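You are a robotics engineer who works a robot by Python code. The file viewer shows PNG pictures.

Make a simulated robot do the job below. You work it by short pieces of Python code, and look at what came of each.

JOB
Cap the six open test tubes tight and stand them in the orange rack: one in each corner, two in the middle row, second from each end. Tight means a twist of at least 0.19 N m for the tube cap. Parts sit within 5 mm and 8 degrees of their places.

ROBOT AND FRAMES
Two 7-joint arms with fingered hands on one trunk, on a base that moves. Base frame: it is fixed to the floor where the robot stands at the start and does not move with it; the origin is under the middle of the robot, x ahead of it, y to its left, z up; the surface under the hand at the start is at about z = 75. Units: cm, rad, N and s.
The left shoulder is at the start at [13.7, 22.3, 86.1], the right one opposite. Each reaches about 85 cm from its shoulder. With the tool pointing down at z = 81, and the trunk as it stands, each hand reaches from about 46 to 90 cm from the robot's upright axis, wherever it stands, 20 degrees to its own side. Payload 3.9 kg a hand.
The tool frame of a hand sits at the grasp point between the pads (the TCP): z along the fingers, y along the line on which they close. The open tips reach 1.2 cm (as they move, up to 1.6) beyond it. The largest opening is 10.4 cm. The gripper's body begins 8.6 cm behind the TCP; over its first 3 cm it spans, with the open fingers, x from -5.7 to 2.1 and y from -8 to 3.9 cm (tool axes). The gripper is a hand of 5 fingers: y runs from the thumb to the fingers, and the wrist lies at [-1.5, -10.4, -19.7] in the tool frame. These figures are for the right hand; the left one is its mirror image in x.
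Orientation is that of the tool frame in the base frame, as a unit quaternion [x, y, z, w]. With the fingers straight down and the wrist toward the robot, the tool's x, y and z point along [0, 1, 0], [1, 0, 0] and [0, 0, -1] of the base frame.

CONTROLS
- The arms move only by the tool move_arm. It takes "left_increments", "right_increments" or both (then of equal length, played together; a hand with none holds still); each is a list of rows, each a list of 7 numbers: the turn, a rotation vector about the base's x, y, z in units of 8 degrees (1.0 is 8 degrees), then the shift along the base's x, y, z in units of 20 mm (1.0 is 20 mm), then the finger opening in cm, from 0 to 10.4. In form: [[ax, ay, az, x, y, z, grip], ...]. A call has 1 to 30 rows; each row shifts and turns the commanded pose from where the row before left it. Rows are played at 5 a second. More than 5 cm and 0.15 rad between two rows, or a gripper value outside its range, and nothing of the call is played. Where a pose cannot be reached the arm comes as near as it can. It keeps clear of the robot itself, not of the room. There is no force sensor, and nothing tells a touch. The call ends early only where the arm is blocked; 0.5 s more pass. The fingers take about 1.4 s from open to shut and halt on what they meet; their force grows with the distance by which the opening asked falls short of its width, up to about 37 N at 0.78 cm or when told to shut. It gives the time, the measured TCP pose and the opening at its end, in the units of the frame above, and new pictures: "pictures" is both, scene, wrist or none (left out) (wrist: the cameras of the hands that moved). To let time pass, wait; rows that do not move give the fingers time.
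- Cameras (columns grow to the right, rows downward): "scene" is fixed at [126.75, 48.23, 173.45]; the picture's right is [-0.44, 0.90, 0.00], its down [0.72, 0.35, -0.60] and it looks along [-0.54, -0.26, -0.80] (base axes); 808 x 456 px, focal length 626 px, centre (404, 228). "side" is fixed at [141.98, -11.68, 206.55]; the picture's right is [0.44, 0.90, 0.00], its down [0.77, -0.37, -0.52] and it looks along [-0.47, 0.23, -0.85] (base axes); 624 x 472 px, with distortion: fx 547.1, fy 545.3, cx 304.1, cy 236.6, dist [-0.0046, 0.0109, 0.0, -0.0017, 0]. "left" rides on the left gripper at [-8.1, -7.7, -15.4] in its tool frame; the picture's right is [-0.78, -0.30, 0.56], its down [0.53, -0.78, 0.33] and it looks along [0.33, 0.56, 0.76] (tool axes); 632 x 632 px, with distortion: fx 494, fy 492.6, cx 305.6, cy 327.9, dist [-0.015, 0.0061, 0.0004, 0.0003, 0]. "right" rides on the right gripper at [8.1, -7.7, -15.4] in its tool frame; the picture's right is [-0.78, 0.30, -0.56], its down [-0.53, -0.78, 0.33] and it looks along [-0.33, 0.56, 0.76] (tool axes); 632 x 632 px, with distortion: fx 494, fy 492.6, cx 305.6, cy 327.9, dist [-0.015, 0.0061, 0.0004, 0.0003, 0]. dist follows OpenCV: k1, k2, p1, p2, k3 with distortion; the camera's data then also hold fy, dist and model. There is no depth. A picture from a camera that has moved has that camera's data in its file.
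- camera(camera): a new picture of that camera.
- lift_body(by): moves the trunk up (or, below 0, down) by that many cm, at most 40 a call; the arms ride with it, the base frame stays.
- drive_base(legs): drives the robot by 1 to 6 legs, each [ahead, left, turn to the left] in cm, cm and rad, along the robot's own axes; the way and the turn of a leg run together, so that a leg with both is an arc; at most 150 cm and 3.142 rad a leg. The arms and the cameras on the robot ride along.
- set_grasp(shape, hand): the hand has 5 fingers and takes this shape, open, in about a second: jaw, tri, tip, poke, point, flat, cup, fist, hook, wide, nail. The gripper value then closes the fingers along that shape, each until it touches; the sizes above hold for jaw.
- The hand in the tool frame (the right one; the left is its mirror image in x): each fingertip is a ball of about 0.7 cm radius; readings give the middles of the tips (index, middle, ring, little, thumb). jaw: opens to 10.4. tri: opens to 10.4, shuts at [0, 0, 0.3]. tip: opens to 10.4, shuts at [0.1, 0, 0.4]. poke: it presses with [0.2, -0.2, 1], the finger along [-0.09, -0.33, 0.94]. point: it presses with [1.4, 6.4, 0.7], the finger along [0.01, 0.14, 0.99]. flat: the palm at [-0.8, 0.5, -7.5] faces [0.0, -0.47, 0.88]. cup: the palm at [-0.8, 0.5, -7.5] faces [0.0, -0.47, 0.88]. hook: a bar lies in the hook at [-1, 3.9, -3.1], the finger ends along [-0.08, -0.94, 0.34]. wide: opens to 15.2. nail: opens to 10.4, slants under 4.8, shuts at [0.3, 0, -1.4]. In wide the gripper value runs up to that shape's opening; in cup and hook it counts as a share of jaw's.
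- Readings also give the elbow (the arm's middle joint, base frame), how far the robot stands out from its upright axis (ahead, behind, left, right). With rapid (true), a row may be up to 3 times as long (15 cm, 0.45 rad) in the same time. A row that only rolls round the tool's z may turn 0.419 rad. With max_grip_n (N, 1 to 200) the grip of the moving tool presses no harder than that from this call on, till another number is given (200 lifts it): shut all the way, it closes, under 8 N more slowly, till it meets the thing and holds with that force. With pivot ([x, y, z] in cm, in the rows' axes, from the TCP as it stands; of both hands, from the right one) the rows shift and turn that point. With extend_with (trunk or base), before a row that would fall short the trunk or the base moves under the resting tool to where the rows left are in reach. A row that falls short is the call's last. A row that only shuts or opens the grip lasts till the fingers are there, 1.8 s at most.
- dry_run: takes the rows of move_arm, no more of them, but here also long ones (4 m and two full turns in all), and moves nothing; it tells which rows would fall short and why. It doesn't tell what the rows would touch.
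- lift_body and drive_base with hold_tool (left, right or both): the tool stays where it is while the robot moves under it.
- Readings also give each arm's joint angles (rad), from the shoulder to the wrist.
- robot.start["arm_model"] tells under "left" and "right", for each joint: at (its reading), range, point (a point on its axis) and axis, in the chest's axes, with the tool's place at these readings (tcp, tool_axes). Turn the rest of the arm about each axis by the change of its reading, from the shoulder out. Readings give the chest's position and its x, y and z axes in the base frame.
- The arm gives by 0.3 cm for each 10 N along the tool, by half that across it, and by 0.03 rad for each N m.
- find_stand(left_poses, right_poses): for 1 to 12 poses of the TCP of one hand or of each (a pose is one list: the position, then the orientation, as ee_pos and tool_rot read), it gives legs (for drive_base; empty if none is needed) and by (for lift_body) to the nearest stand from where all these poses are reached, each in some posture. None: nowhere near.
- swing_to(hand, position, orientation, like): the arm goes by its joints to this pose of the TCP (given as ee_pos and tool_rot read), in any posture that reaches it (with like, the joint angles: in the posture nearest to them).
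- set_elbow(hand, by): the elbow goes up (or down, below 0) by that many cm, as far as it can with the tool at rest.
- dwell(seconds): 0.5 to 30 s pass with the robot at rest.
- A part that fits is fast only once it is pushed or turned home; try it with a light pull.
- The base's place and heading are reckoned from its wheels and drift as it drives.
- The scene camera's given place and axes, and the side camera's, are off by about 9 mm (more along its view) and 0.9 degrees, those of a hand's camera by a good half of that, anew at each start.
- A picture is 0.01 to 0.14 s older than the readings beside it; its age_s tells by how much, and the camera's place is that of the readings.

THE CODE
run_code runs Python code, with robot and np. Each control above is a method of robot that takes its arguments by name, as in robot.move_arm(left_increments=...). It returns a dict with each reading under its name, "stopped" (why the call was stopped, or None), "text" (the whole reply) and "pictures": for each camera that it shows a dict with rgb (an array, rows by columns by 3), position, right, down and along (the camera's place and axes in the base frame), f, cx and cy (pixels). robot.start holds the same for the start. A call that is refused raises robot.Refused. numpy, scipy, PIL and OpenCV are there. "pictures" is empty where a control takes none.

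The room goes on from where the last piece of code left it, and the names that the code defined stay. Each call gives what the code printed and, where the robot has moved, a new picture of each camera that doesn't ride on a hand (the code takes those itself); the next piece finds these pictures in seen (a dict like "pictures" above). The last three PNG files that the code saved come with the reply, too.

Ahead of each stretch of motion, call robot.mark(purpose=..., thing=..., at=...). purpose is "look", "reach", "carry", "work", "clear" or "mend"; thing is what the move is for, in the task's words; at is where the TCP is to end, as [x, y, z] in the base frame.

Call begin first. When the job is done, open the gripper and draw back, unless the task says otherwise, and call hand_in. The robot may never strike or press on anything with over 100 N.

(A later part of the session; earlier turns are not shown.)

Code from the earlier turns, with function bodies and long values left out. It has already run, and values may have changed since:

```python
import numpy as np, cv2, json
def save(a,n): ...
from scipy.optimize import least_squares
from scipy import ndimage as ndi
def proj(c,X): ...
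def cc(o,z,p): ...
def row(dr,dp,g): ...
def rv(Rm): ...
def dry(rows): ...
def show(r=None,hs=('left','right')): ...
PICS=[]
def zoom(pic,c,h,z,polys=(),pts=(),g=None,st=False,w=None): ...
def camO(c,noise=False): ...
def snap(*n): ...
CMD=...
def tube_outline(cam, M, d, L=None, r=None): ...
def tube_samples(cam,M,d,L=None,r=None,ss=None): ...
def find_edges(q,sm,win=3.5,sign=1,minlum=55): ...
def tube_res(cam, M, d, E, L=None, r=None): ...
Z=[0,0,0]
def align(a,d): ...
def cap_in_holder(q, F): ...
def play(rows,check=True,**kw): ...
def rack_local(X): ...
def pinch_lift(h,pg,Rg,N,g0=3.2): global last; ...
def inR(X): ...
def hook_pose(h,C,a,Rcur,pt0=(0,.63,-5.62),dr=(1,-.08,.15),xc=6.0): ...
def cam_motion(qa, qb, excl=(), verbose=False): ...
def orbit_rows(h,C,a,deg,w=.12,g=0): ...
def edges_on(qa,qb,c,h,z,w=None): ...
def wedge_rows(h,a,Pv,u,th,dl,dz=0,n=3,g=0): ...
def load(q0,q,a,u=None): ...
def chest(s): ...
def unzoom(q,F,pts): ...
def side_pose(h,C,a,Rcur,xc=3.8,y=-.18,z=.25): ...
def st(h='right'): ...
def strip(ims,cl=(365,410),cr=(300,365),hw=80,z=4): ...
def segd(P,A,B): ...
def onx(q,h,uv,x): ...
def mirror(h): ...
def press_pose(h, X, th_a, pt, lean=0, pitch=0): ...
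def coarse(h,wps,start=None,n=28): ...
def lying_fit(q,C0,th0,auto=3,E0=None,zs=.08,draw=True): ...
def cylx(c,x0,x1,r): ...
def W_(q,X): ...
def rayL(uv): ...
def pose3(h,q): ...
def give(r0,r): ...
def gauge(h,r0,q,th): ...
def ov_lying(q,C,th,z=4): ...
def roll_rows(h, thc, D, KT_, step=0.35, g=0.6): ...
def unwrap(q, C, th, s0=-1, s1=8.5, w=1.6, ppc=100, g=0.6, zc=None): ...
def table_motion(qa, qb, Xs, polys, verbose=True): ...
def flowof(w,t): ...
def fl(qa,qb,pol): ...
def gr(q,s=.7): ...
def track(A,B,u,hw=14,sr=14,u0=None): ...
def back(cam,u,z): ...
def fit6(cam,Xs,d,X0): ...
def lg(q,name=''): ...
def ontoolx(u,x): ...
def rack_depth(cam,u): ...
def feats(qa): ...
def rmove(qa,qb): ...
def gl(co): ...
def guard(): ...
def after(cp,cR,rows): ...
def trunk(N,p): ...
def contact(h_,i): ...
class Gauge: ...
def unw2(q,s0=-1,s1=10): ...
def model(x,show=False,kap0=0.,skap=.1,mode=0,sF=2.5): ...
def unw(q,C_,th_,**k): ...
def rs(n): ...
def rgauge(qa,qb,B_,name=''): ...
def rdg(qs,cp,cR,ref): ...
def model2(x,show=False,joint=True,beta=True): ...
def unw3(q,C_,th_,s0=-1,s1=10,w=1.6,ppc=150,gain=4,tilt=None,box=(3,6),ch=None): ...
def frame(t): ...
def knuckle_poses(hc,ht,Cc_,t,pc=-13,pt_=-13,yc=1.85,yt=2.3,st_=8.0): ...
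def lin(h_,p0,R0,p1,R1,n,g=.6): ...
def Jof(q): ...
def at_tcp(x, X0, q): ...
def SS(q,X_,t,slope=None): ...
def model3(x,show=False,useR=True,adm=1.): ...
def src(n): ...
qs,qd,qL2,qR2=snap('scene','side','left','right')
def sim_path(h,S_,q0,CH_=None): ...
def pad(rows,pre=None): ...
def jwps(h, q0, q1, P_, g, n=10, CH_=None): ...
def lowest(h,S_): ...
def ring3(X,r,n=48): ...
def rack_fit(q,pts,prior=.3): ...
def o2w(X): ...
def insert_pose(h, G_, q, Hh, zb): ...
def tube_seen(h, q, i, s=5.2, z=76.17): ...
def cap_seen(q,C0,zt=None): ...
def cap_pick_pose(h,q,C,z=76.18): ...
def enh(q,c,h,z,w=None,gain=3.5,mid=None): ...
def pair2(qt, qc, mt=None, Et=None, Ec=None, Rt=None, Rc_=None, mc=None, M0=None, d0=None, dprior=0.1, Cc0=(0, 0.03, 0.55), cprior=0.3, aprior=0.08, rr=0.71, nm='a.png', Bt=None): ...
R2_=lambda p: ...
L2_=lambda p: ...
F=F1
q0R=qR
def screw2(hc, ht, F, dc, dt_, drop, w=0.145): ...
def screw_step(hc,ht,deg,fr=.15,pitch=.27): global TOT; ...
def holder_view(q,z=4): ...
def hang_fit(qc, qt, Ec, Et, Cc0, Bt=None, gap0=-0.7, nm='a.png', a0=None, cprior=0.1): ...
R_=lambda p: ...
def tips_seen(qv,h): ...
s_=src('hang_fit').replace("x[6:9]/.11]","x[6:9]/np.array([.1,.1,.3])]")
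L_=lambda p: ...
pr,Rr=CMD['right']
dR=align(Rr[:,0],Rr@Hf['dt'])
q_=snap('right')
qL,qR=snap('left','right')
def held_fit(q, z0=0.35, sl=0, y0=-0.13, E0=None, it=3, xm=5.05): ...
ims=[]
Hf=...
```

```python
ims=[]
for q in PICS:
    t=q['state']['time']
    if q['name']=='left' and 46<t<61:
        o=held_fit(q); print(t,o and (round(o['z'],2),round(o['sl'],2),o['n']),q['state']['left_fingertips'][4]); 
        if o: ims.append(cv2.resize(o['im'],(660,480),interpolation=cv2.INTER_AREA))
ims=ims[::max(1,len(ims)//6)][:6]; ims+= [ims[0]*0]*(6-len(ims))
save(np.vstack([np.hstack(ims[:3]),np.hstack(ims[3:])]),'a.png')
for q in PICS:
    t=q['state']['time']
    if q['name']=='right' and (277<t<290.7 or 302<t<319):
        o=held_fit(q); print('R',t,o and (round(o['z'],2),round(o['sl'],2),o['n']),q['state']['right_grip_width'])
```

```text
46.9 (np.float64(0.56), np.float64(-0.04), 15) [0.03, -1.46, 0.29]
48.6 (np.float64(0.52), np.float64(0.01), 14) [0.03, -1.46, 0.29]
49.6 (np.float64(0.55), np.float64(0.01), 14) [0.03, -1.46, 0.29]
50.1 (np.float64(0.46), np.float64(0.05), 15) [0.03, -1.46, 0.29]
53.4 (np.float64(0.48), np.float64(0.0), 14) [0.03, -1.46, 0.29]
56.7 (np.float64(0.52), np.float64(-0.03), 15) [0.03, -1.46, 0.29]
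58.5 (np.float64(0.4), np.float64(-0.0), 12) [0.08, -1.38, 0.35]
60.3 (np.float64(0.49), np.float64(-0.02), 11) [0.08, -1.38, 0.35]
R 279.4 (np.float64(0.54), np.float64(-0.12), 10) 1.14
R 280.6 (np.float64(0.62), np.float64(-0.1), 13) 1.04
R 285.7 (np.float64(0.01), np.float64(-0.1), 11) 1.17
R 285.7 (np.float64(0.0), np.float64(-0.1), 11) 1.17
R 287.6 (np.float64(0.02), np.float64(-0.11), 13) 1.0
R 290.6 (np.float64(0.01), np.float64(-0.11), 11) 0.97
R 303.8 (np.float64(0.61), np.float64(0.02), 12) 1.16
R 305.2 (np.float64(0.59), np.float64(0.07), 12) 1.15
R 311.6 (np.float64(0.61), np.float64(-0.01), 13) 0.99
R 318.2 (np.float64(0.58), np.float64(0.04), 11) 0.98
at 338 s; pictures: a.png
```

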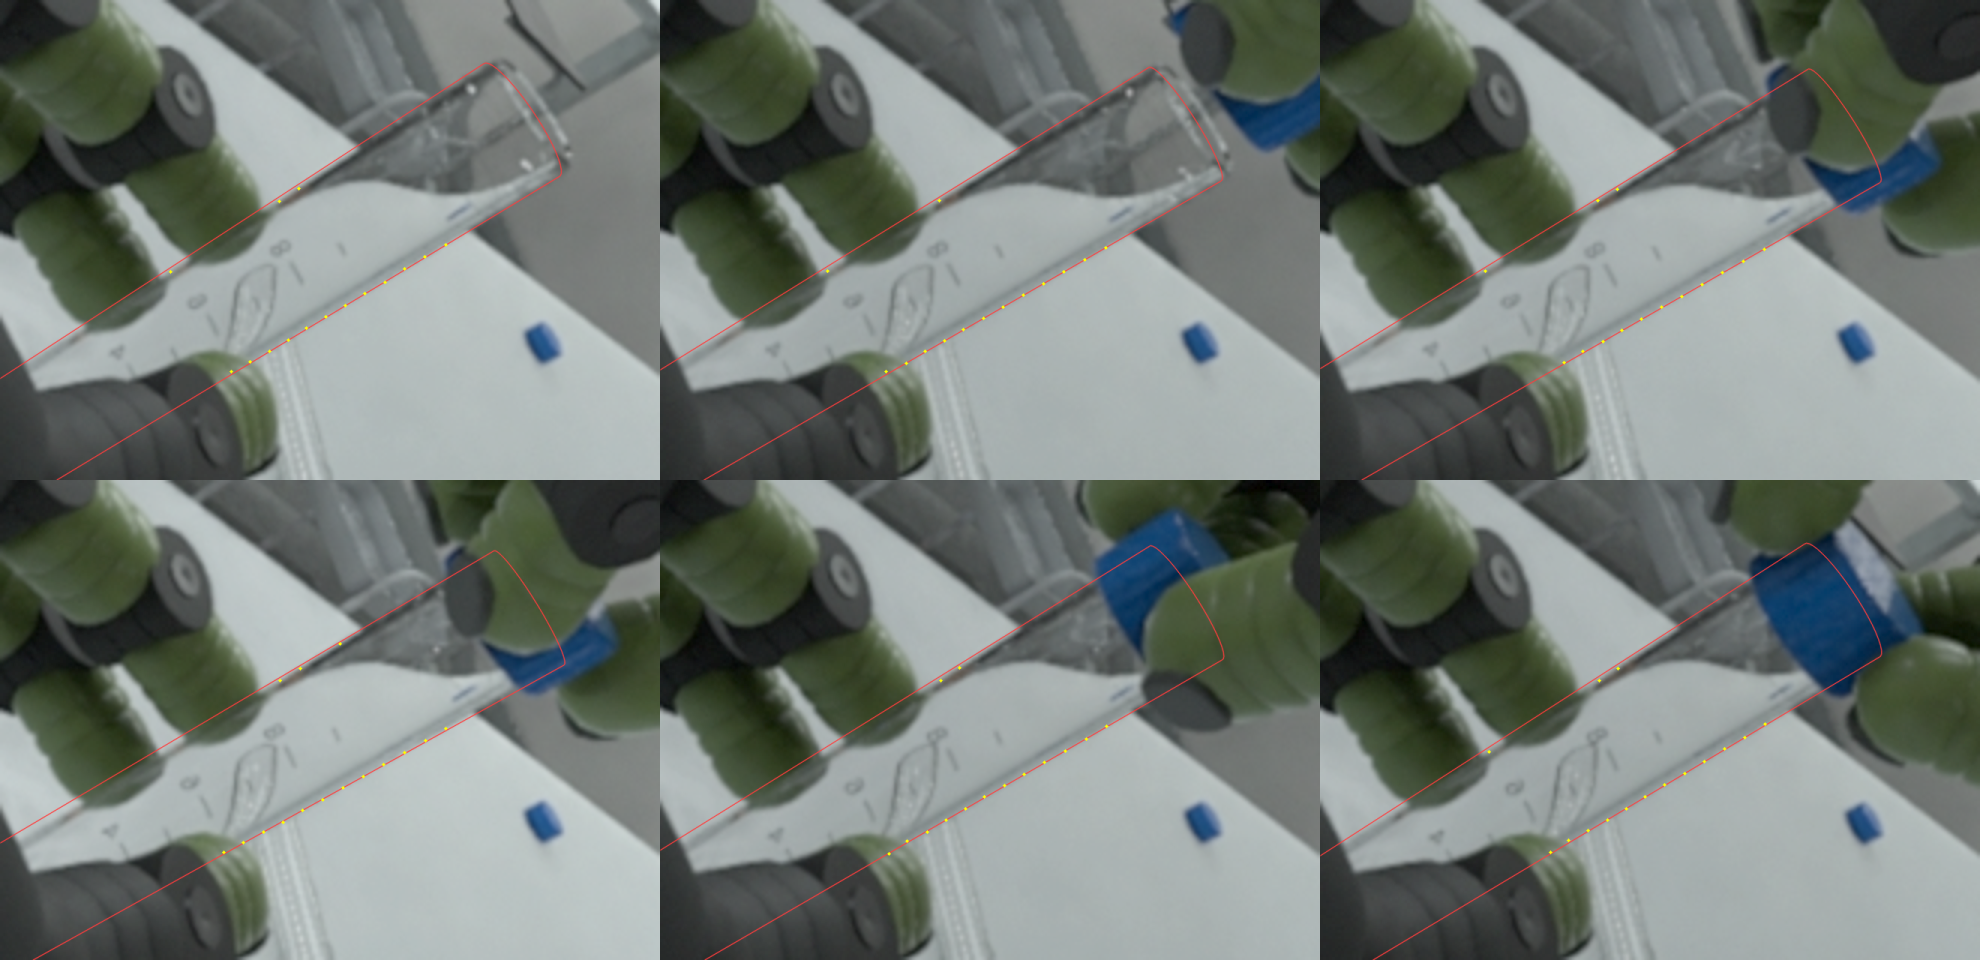

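```python
pr,Rr=CMD['right']
play({'right':[row(Z,Z,2.3),row(Z,Rr@[0,.03,-.45],2.3)]},free=False)
qL,qR=snap('left','right'); o=held_fit(qR,z0=.2); print(o['z'],o['sl'],qR['tool'][0],CMD['right'][0])
save(np.hstack([zoom(qR,(245,385),95,5,g=.7,w=105),enh(qL,(355,430),95,5,gain=2.,w=95)]),'b.png')
```

```text
right err [-0.01 -0.06 -0.03] [ 0. -0. -0.]
0.33486921702133177 0.06913173634273731 [64.4  21.11 86.46] [64.39 21.16 86.5 ]
at 339 s; pictures: scene, side, b.png
```

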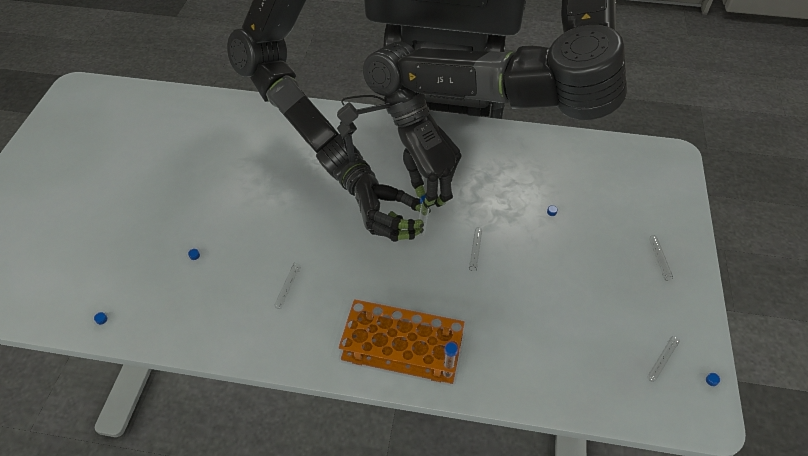

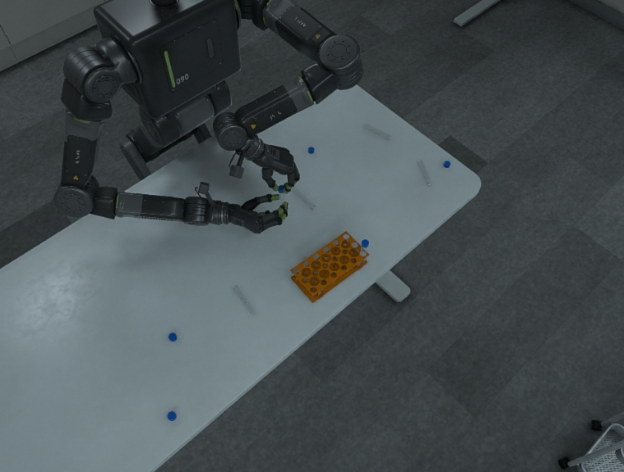

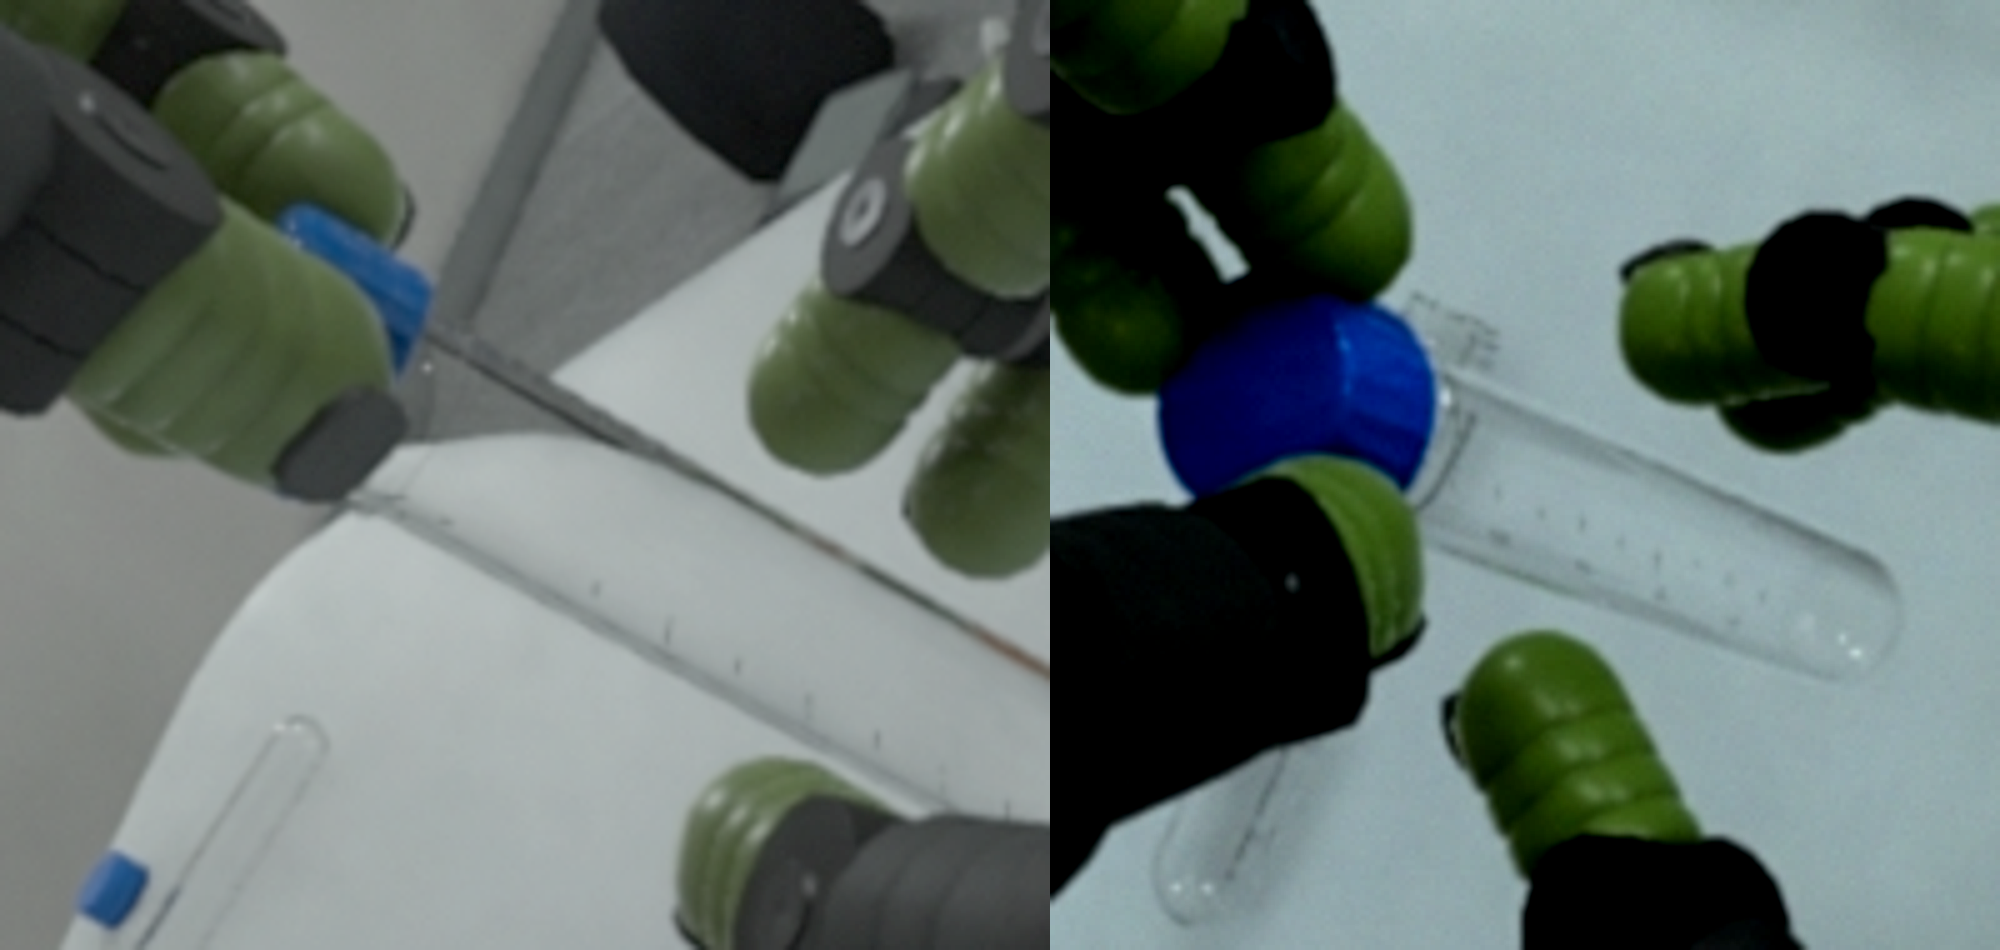

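```python
play({'right':[row(Z,Z,0)]},free=False,max_grip_n=7); last=robot.dwell(seconds=.6); st('right')
qL,qR=snap('left','right'); o=held_fit(qR,z0=.2); print(o['z'],o['sl'])
save(np.hstack([zoom(qR,(245,385),95,5,g=.7,w=105),enh(qL,(355,430),95,5,gain=2.,w=95)]),'b.png')
```

```text
right err [-0.02 -0.04 -0.03] [ 0. -0. -0.]
   right w 1.26 I [0.82, 1.2, 0.37] M [-0.88, 1.22, 0.46] T [-0.03, -1.28, 0.34]
0.029482835615191137 0.14081642683085463
at 341 s; pictures: scene, side, b.png
```

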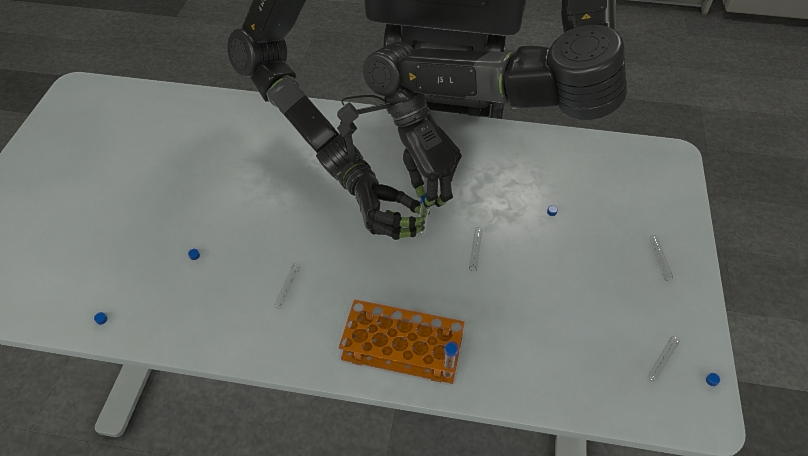

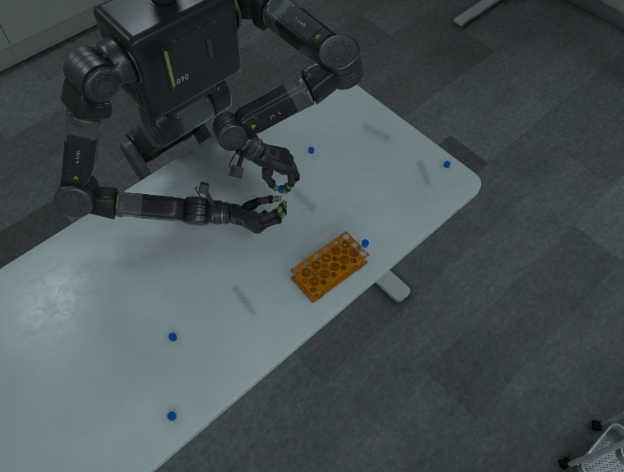

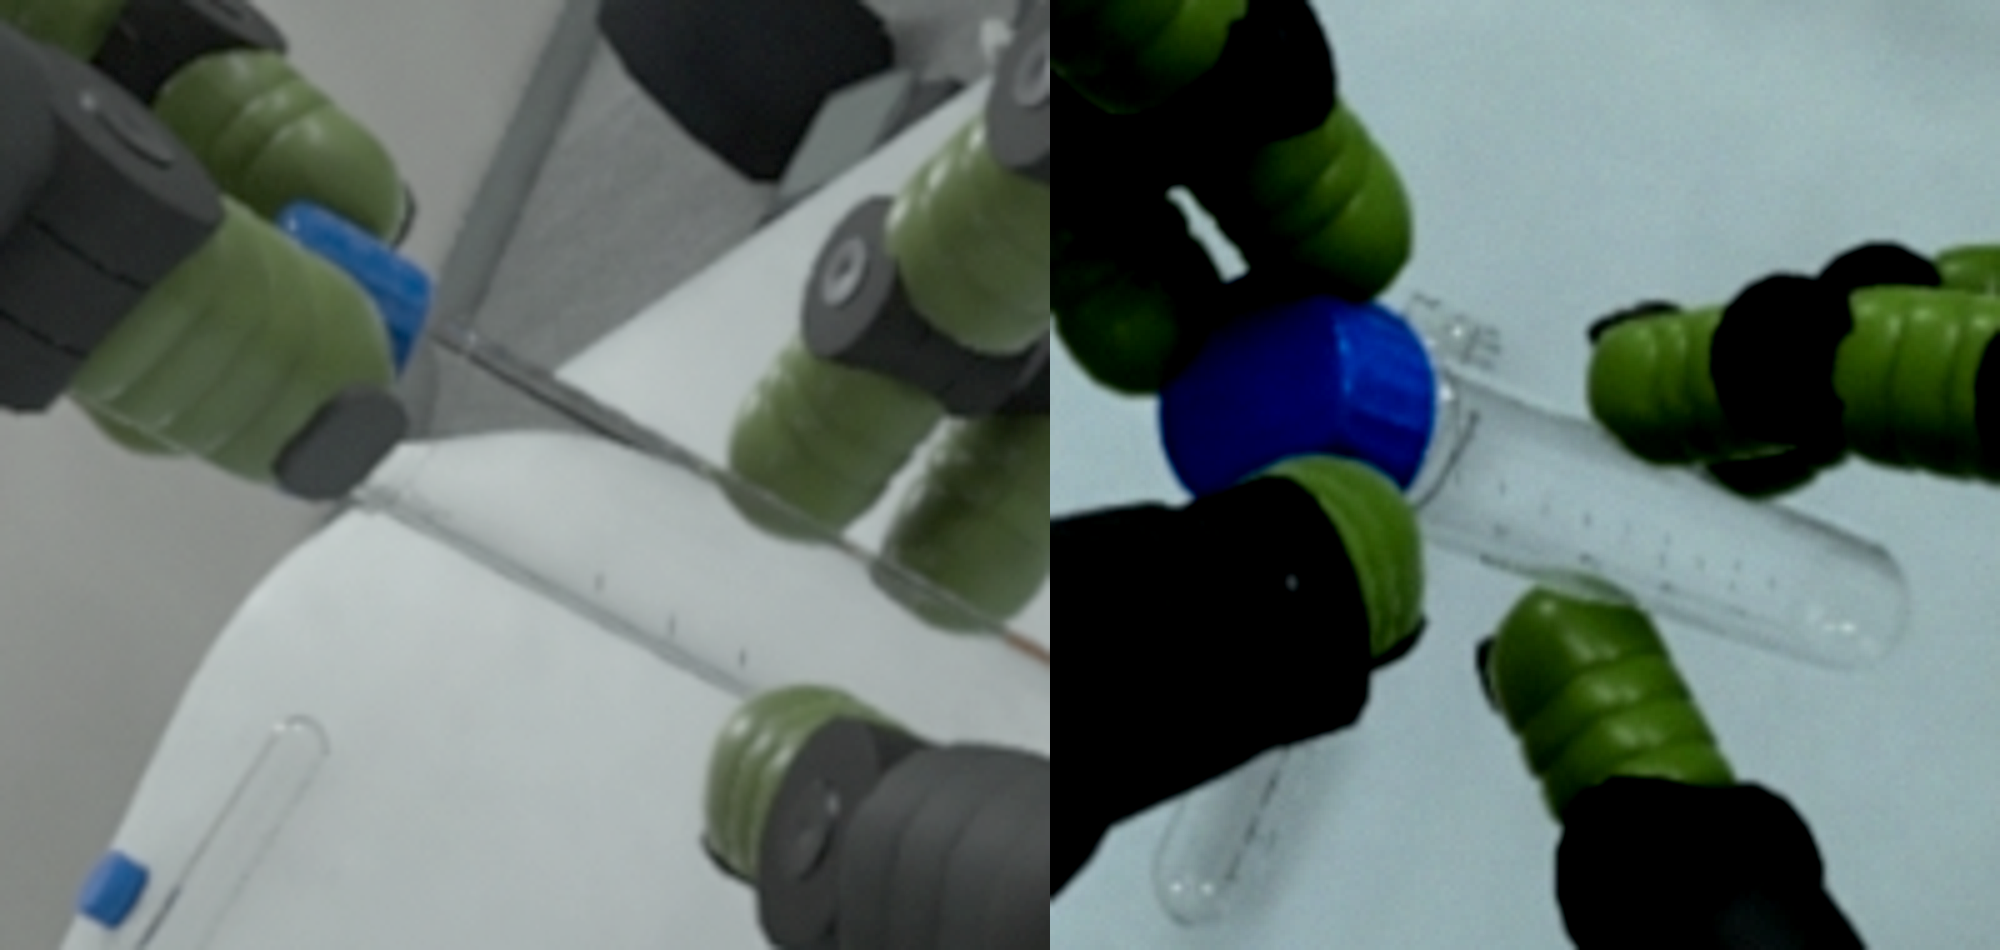

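```python
Hf=hang_fit(qL,qR,[L_(p) for p in[(1540,410),(1780,497),(1870,540),(1900,570),(1910,605),(1893,647),(1850,670),(1750,645),(1670,618)]],[R_(p) for p in[(600,400),(700,458),(1020,632),(450,552),(730,693)]],np.array([.08,.04,.68]),[R_(p) for p in[(280,220),(297,202),(360,230),(418,268),(432,295),(420,332),(398,372)]],gap0=-.64,cprior=.06,nm='b.png')
F=dict(F); F['d']=Hf['a']; F['Cc']=np.array([.07,.035,.7]); F['Mt']=Hf['Mt']; F['dt']=Hf['dt']
print(dry(screw2('left','right',F,300,0,.22))[:200])
robot.mark(purpose='work',thing='screw the second cap on',at=[float(v) for v in CMD['left'][0]])
TOT=58; QH=[qR]; HO=[o]
def screw_step(hc,ht,deg,fr=0.,pitch=.27,w=.12):
    global TOT
    play(screw2(hc,ht,F,deg*(1-fr),deg*fr,deg/360*pitch,w=w),free=False); TOT+=deg
    q=snap(ht); QH.append(q); s=q['state']; o=held_fit(q,z0=HO[-1]['z'],sl=HO[-1]['sl']); HO.append(o or HO[-1])
    print(TOT,'z %.2f slope %.2f'%(HO[-1]['z'],HO[-1]['sl']),'tips',[s[ht+'_fingertips'][k][1:] for k in(0,1,4)],'q',s[hc+'_joint angles'][4:])
    return q
screw_step('left','right',60)
save(np.hstack([o['im'] for o in HO[-2:]]),'a.png')
```

```text
cap [63.96 22.02 91.4 ] a [-0.08  0.06  1.  ] gap -0.69 in cap hand [0.1  0.03 0.72] [ 0.07  0.07 -1.  ] 
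in holder: mouth [ 5.04 -0.06  0.77] [ 1.   -0.03  0.04] axis at x=0 [0.   0.08 0.59] off [-0.06  0.03  0.07] cost 15.6/71
every row is in reach
   left err [ 0.    0.03 -0.16] [-0.01 -0.    0.  ]
118 z 0.17 slope 0.14 tips [[1.2, 0.37], [1.3, 0.22], [-1.41, 0.28]] q [0.541, -1.361, 2.121]
at 344 s; pictures: scene, side, b.png, a.png
```

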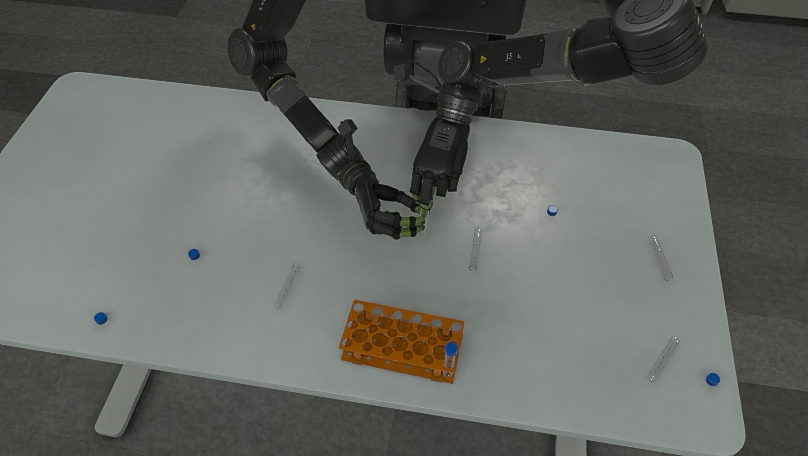

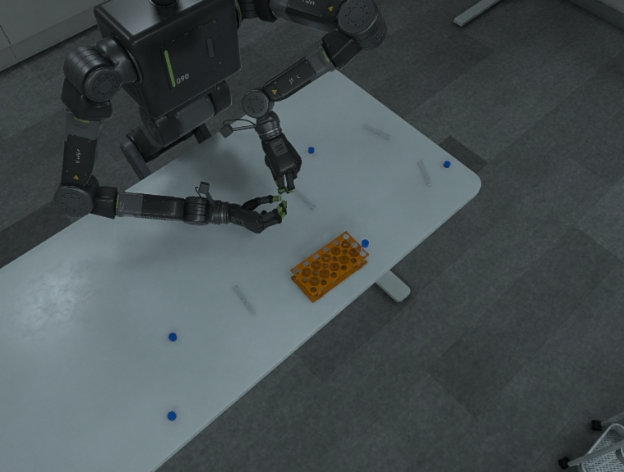

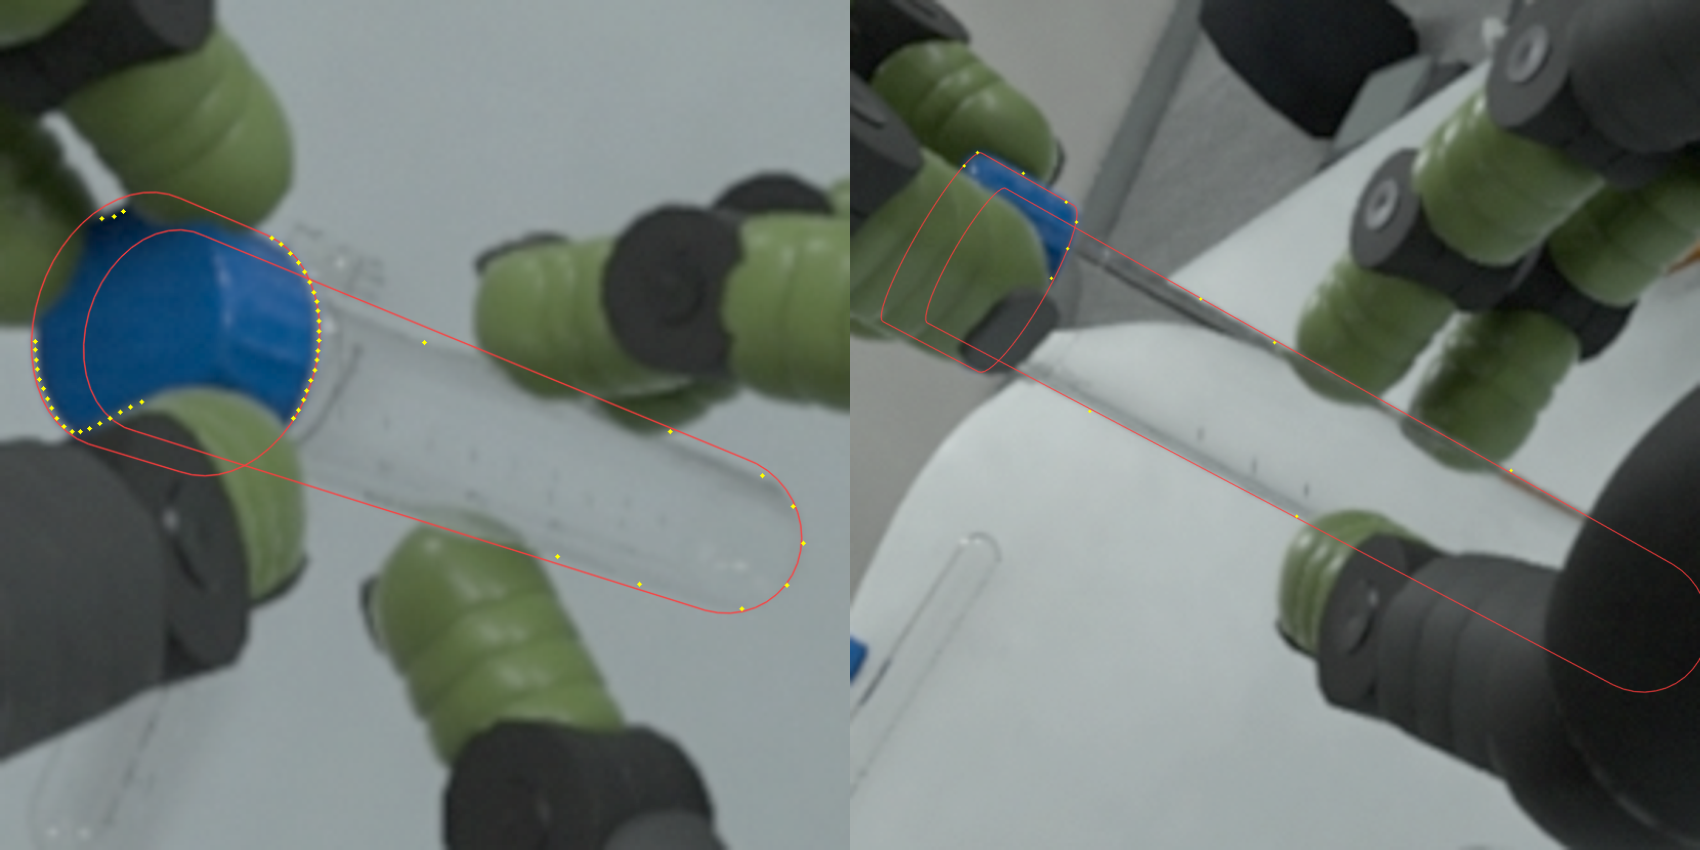

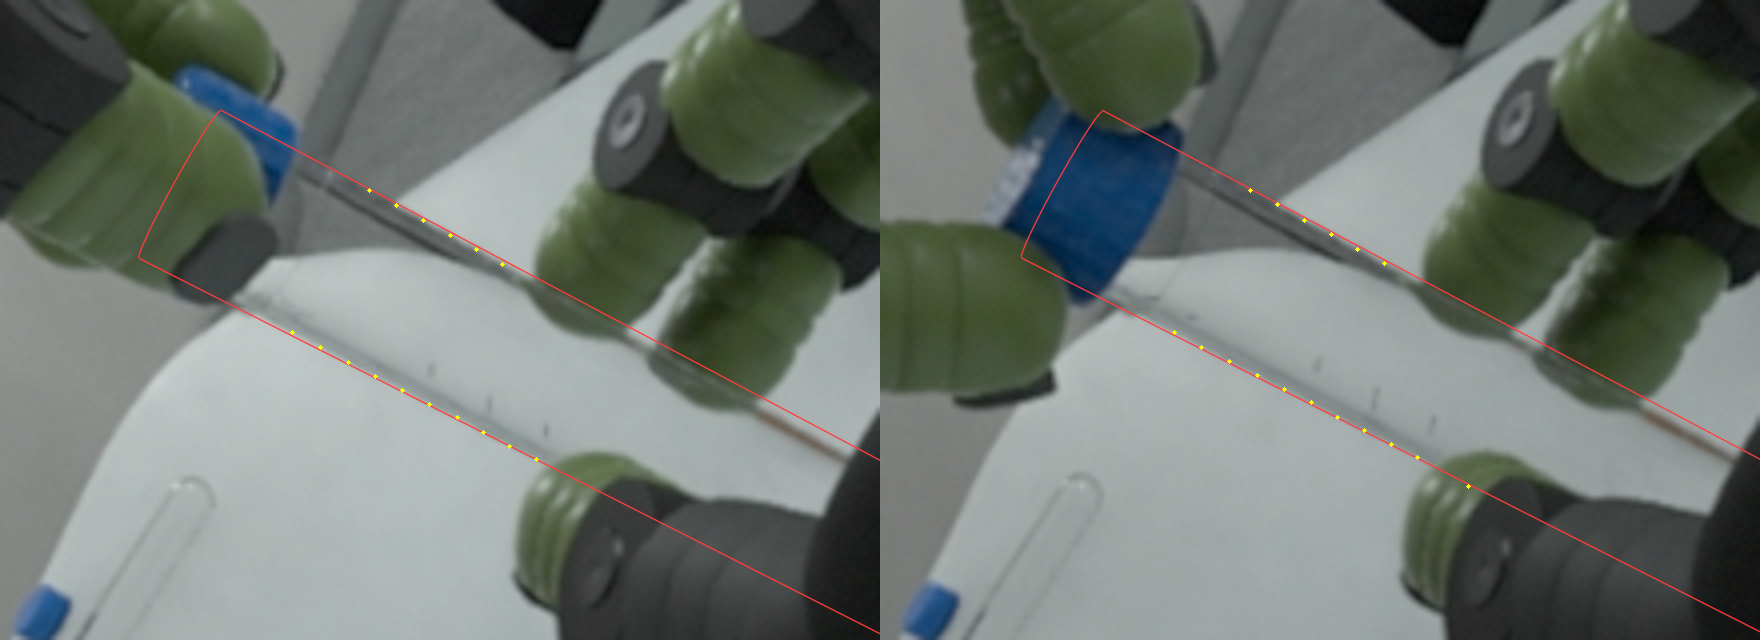

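```python
for deg in(70,70,55):
    q=screw_step('left','right',deg)
    if not(-.25<HO[-1]['z']<.45) or last['stopped']: break
ims=[cv2.resize(o['im'],(660,480),interpolation=cv2.INTER_AREA) for o in HO[-3:]]
save(np.hstack(ims),'a.png'); show()
```

```text
left err [-0.09  0.15 -0.18] [-0. -0.  0.]
188 z 0.15 slope 0.07 tips [[1.17, 0.43], [1.3, 0.22], [-1.41, 0.28]] q [0.293, -0.117, 1.187]
   left err [ 0.   -0.05 -0.02] [ 0. -0. -0.]
258 z 0.16 slope 0.05 tips [[1.17, 0.43], [1.17, 0.35], [-1.41, 0.28]] q [-0.454, 1.005, 1.063]
   left err [-0.02 -0.07 -0.05] [-0. -0.  0.]
313 z 0.17 slope 0.08 tips [[1.17, 0.43], [1.29, 0.27], [-1.41, 0.28]] q [-0.824, 1.541, 0.59]
t 353.5 stopped None chest [27.24, 9.82, 121.11]
left [64.   21.96 91.95] x [-0.2  -0.97  0.1 ] z [-0.   -0.11 -0.99] hd 168.6 w 1.0 
   q [1.742, 0.077, -2.096, 1.393, -0.824, 1.541, 0.59] elb [56.48, 41.49, 125.33] 
   tips [[-0.9, 0.86, 0.38], [0.92, 1.1, 0.26], [2.51, -0.4, -6.65], [3.67, -0.6, -7.06], [0.03, -1.49, 0.21]]
right [64.38 21.18 86.44] x [-0.05  0.03  1.  ] z [-0.12  0.99 -0.03] hd 6.7 w 1.24 
   q [0.037, 0.56, -0.853, 1.799, -2.351, -0.202, -2.026] elb [43.14, -25.63, 92.47] 
   tips [[0.9, 1.17, 0.43], [-0.87, 1.29, 0.27], [-2.5, -0.5, -6.53], [-3.76, -0.62, -7.02], [-0.03, -1.41, 0.28]]
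at 354 s; pictures: scene, side, a.png
```

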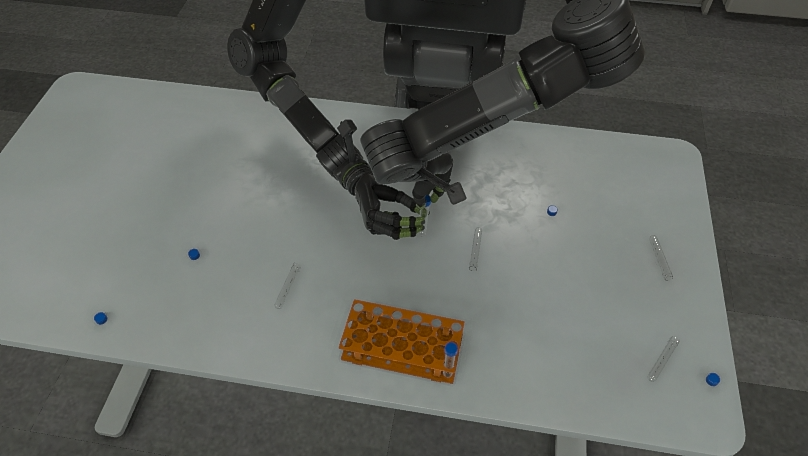

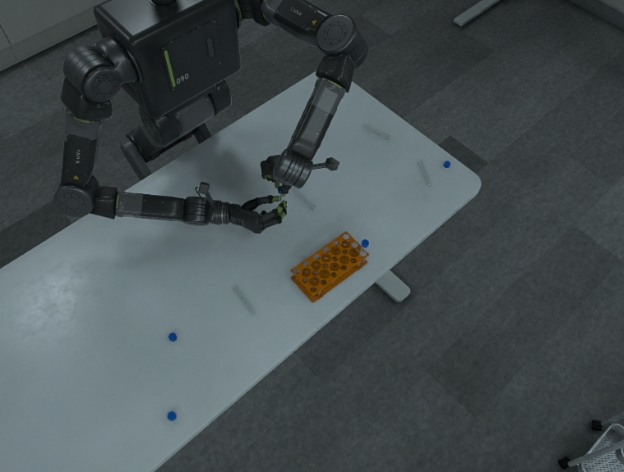

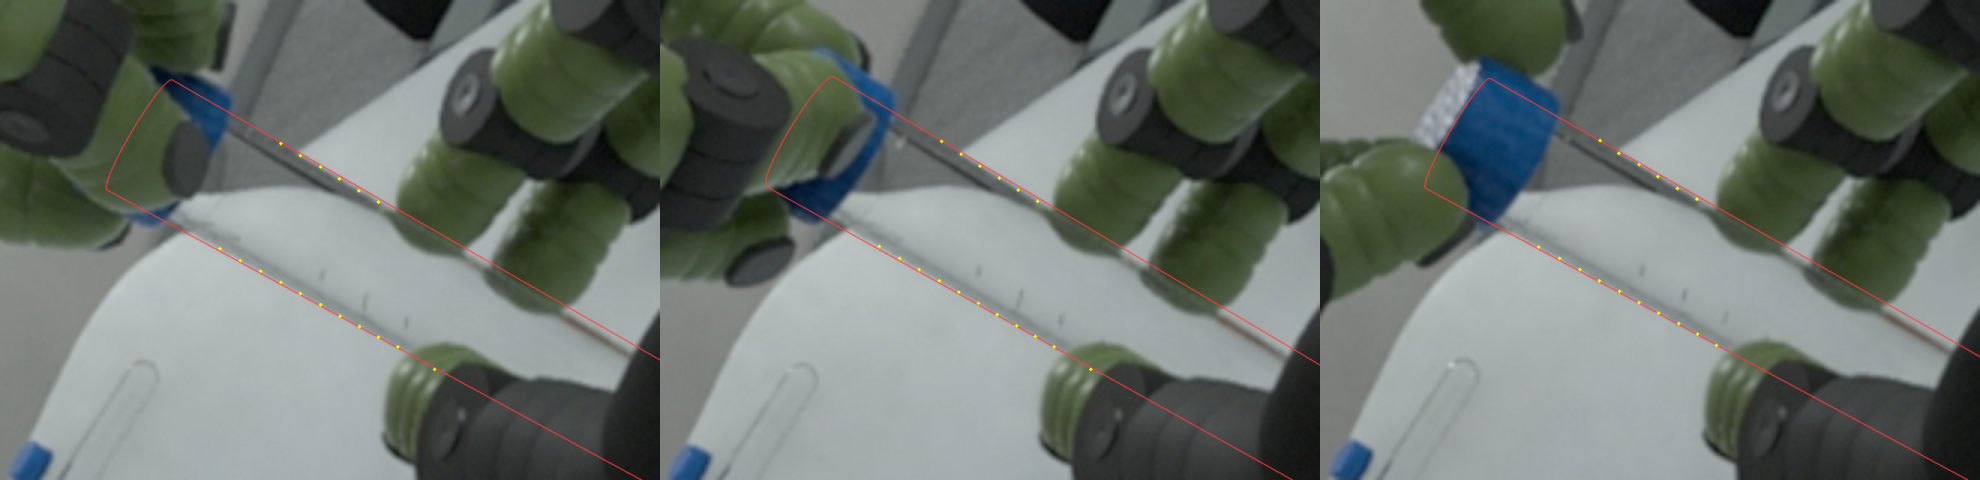

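```python
def strip_of(q,o,s0=1.5,s1=5.2,ppc=60):
    cam=camO(q); M,d=o['M'],o['d']; v=M-d*3-cam['position']; n=np.cross(d,v); n/=np.linalg.norm(n)
    S_,T_=np.meshgrid(np.arange(s0,s1,1/ppc),np.arange(-.9,.9,1/ppc)); X=M-d*S_[...,None]+n*T_[...,None]
    u=proj(cam,X.reshape(-1,3)).reshape(*S_.shape,2)-.5
    return cv2.remap(q['rgb'].mean(2).astype(np.float32),u[...,0].astype(np.float32),u[...,1].astype(np.float32),cv2.INTER_CUBIC)
def strips(k=6):
    ims=[]
    for q,o in list(zip(QH,HO))[-k:]:
        a=strip_of(q,o); a=np.clip((a-np.percentile(a,70))*5+190,0,255).astype(np.uint8); a=cv2.resize(a,None,fx=3,fy=3,interpolation=cv2.INTER_CUBIC); a=np.dstack([a]*3)
        for t in np.arange(-.8,.81,.2): cv2.line(a,(0,int((t+.9)*180)),(12,int((t+.9)*180)),(255,0,0),1)
        ims.append(a)
    ims+=[ims[0]*0]*(-len(ims)%3)
    return np.vstack([np.hstack(ims[i:i+3]) for i in range(0,len(ims),3)])
screw_step('left','right',20,w=.1)
save(strips(),'a.png'); print(cap_in_holder(QH[-1],dict(Mt=HO[-1]['Mt'],dt=HO[-1]['dt'])))
```

```text
left err [-0.01 -0.03 -0.1 ] [ 0.  0. -0.]
333 z 0.16 slope 0.08 tips [[1.17, 0.43], [1.29, 0.27], [-1.41, 0.28]] q [-0.958, 1.625, 0.382]
[-0.88 -0.03]
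at 355 s; pictures: scene, side, a.png
```

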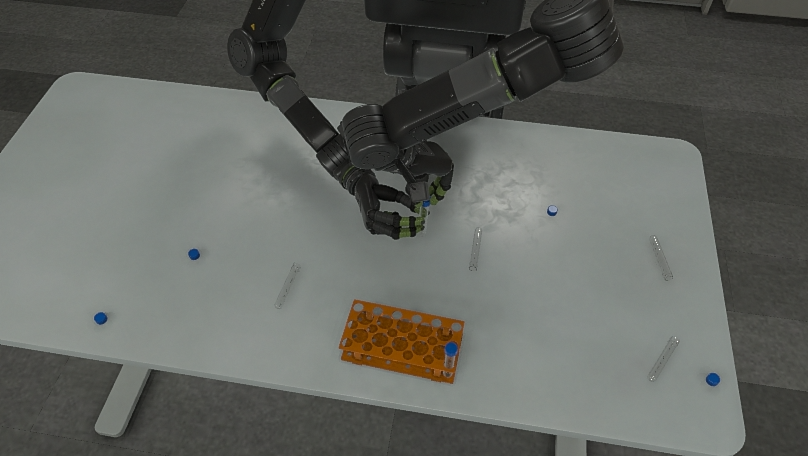

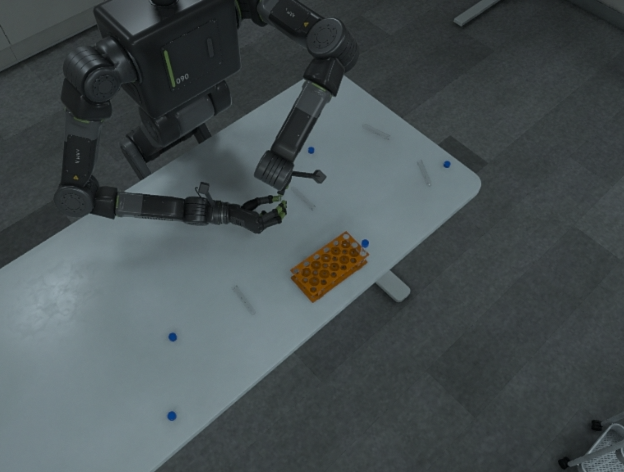

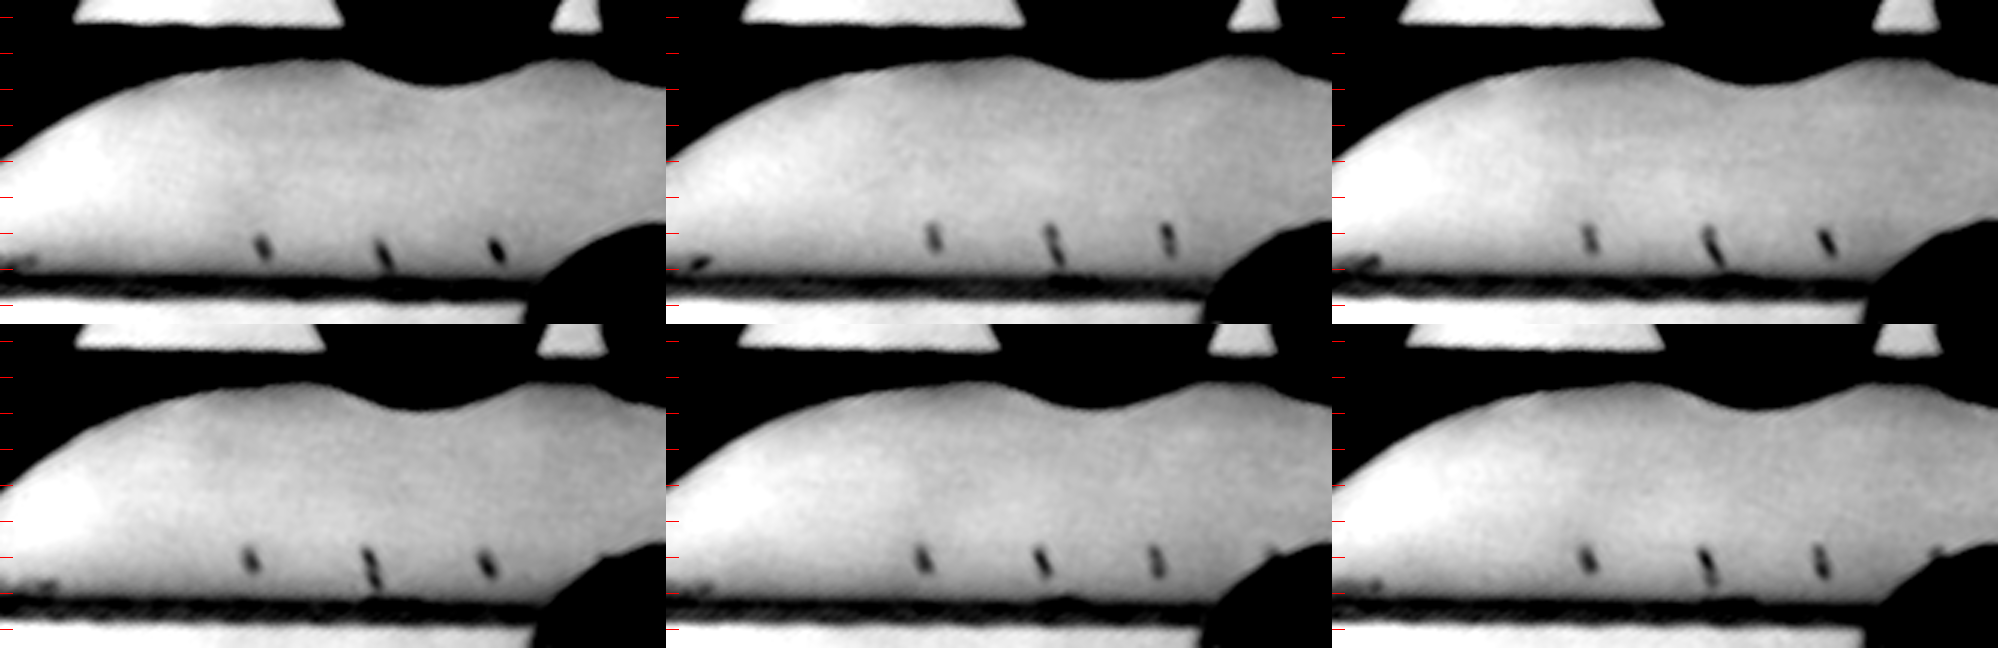

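```python
def marks(q,o,s0=2.6,s1=4.4):
    a=strip_of(q,o,s0-.4,s1+.4); hp=np.clip(ndi.median_filter(a,(1,41))-ndi.gaussian_filter(a,1)-2,0,None)[:,24:-24]; pr_=hp.sum(1); t=np.arange(len(pr_))/60-.9; pr_[np.abs(t)>.6]=0; return t,pr_
def roll_est(qa,oa,qb,ob):
    t,a=marks(qa,oa); _,b=marks(qb,ob); th=np.radians(np.arange(-50,50.1,.5)); A=np.interp(.78*np.sin(th),t,a); B=np.interp(.78*np.sin(th),t,b)
    ks=np.arange(-60,61); c=[(A*ndi.shift(B,-k,order=0)).sum() for k in ks]; return ks[np.argmax(c)]*.5,max(c)/np.sqrt((A*A).sum()*(B*B).sum()+1e-9)
print([roll_est(QH[-1],HO[-1],q,o) for q,o in zip(QH,HO)])
ref=len(QH)-1
for k in range(4):
    screw_step('left','right',15,w=.1); r_,c_=roll_est(QH[ref],HO[ref],QH[-1],HO[-1]); print('   roll',r_,round(c_,2))
    if abs(r_)>3.5 or c_<.6 or not(-.2<HO[-1]['z']<.4): break
save(strips(),'a.png'); print(cap_in_holder(QH[-1],dict(Mt=HO[-1]['Mt'],dt=HO[-1]['dt'])))
```

```text
[(np.float64(3.5), np.float64(0.8605574705684147)), (np.float64(-1.0), np.float64(0.955367440468779)), (np.float64(1.0), np.float64(0.9783379680627627)), (np.float64(1.0), np.float64(0.9889936825552188)), (np.float64(-0.5), np.float64(0.9943806012828061)), (np.float64(0.0), np.float64(1.0))]
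   left err [-0.03 -0.12 -0.09] [ 0.01  0.   -0.  ]
348 z 0.31 slope 0.04 tips [[1.17, 0.43], [1.25, 0.28], [-1.33, 0.27]] q [-1.105, 1.686, 0.262]
   roll -8.0 0.78
[-0.87 -0.03]
at 356 s; pictures: scene, side, a.png
```

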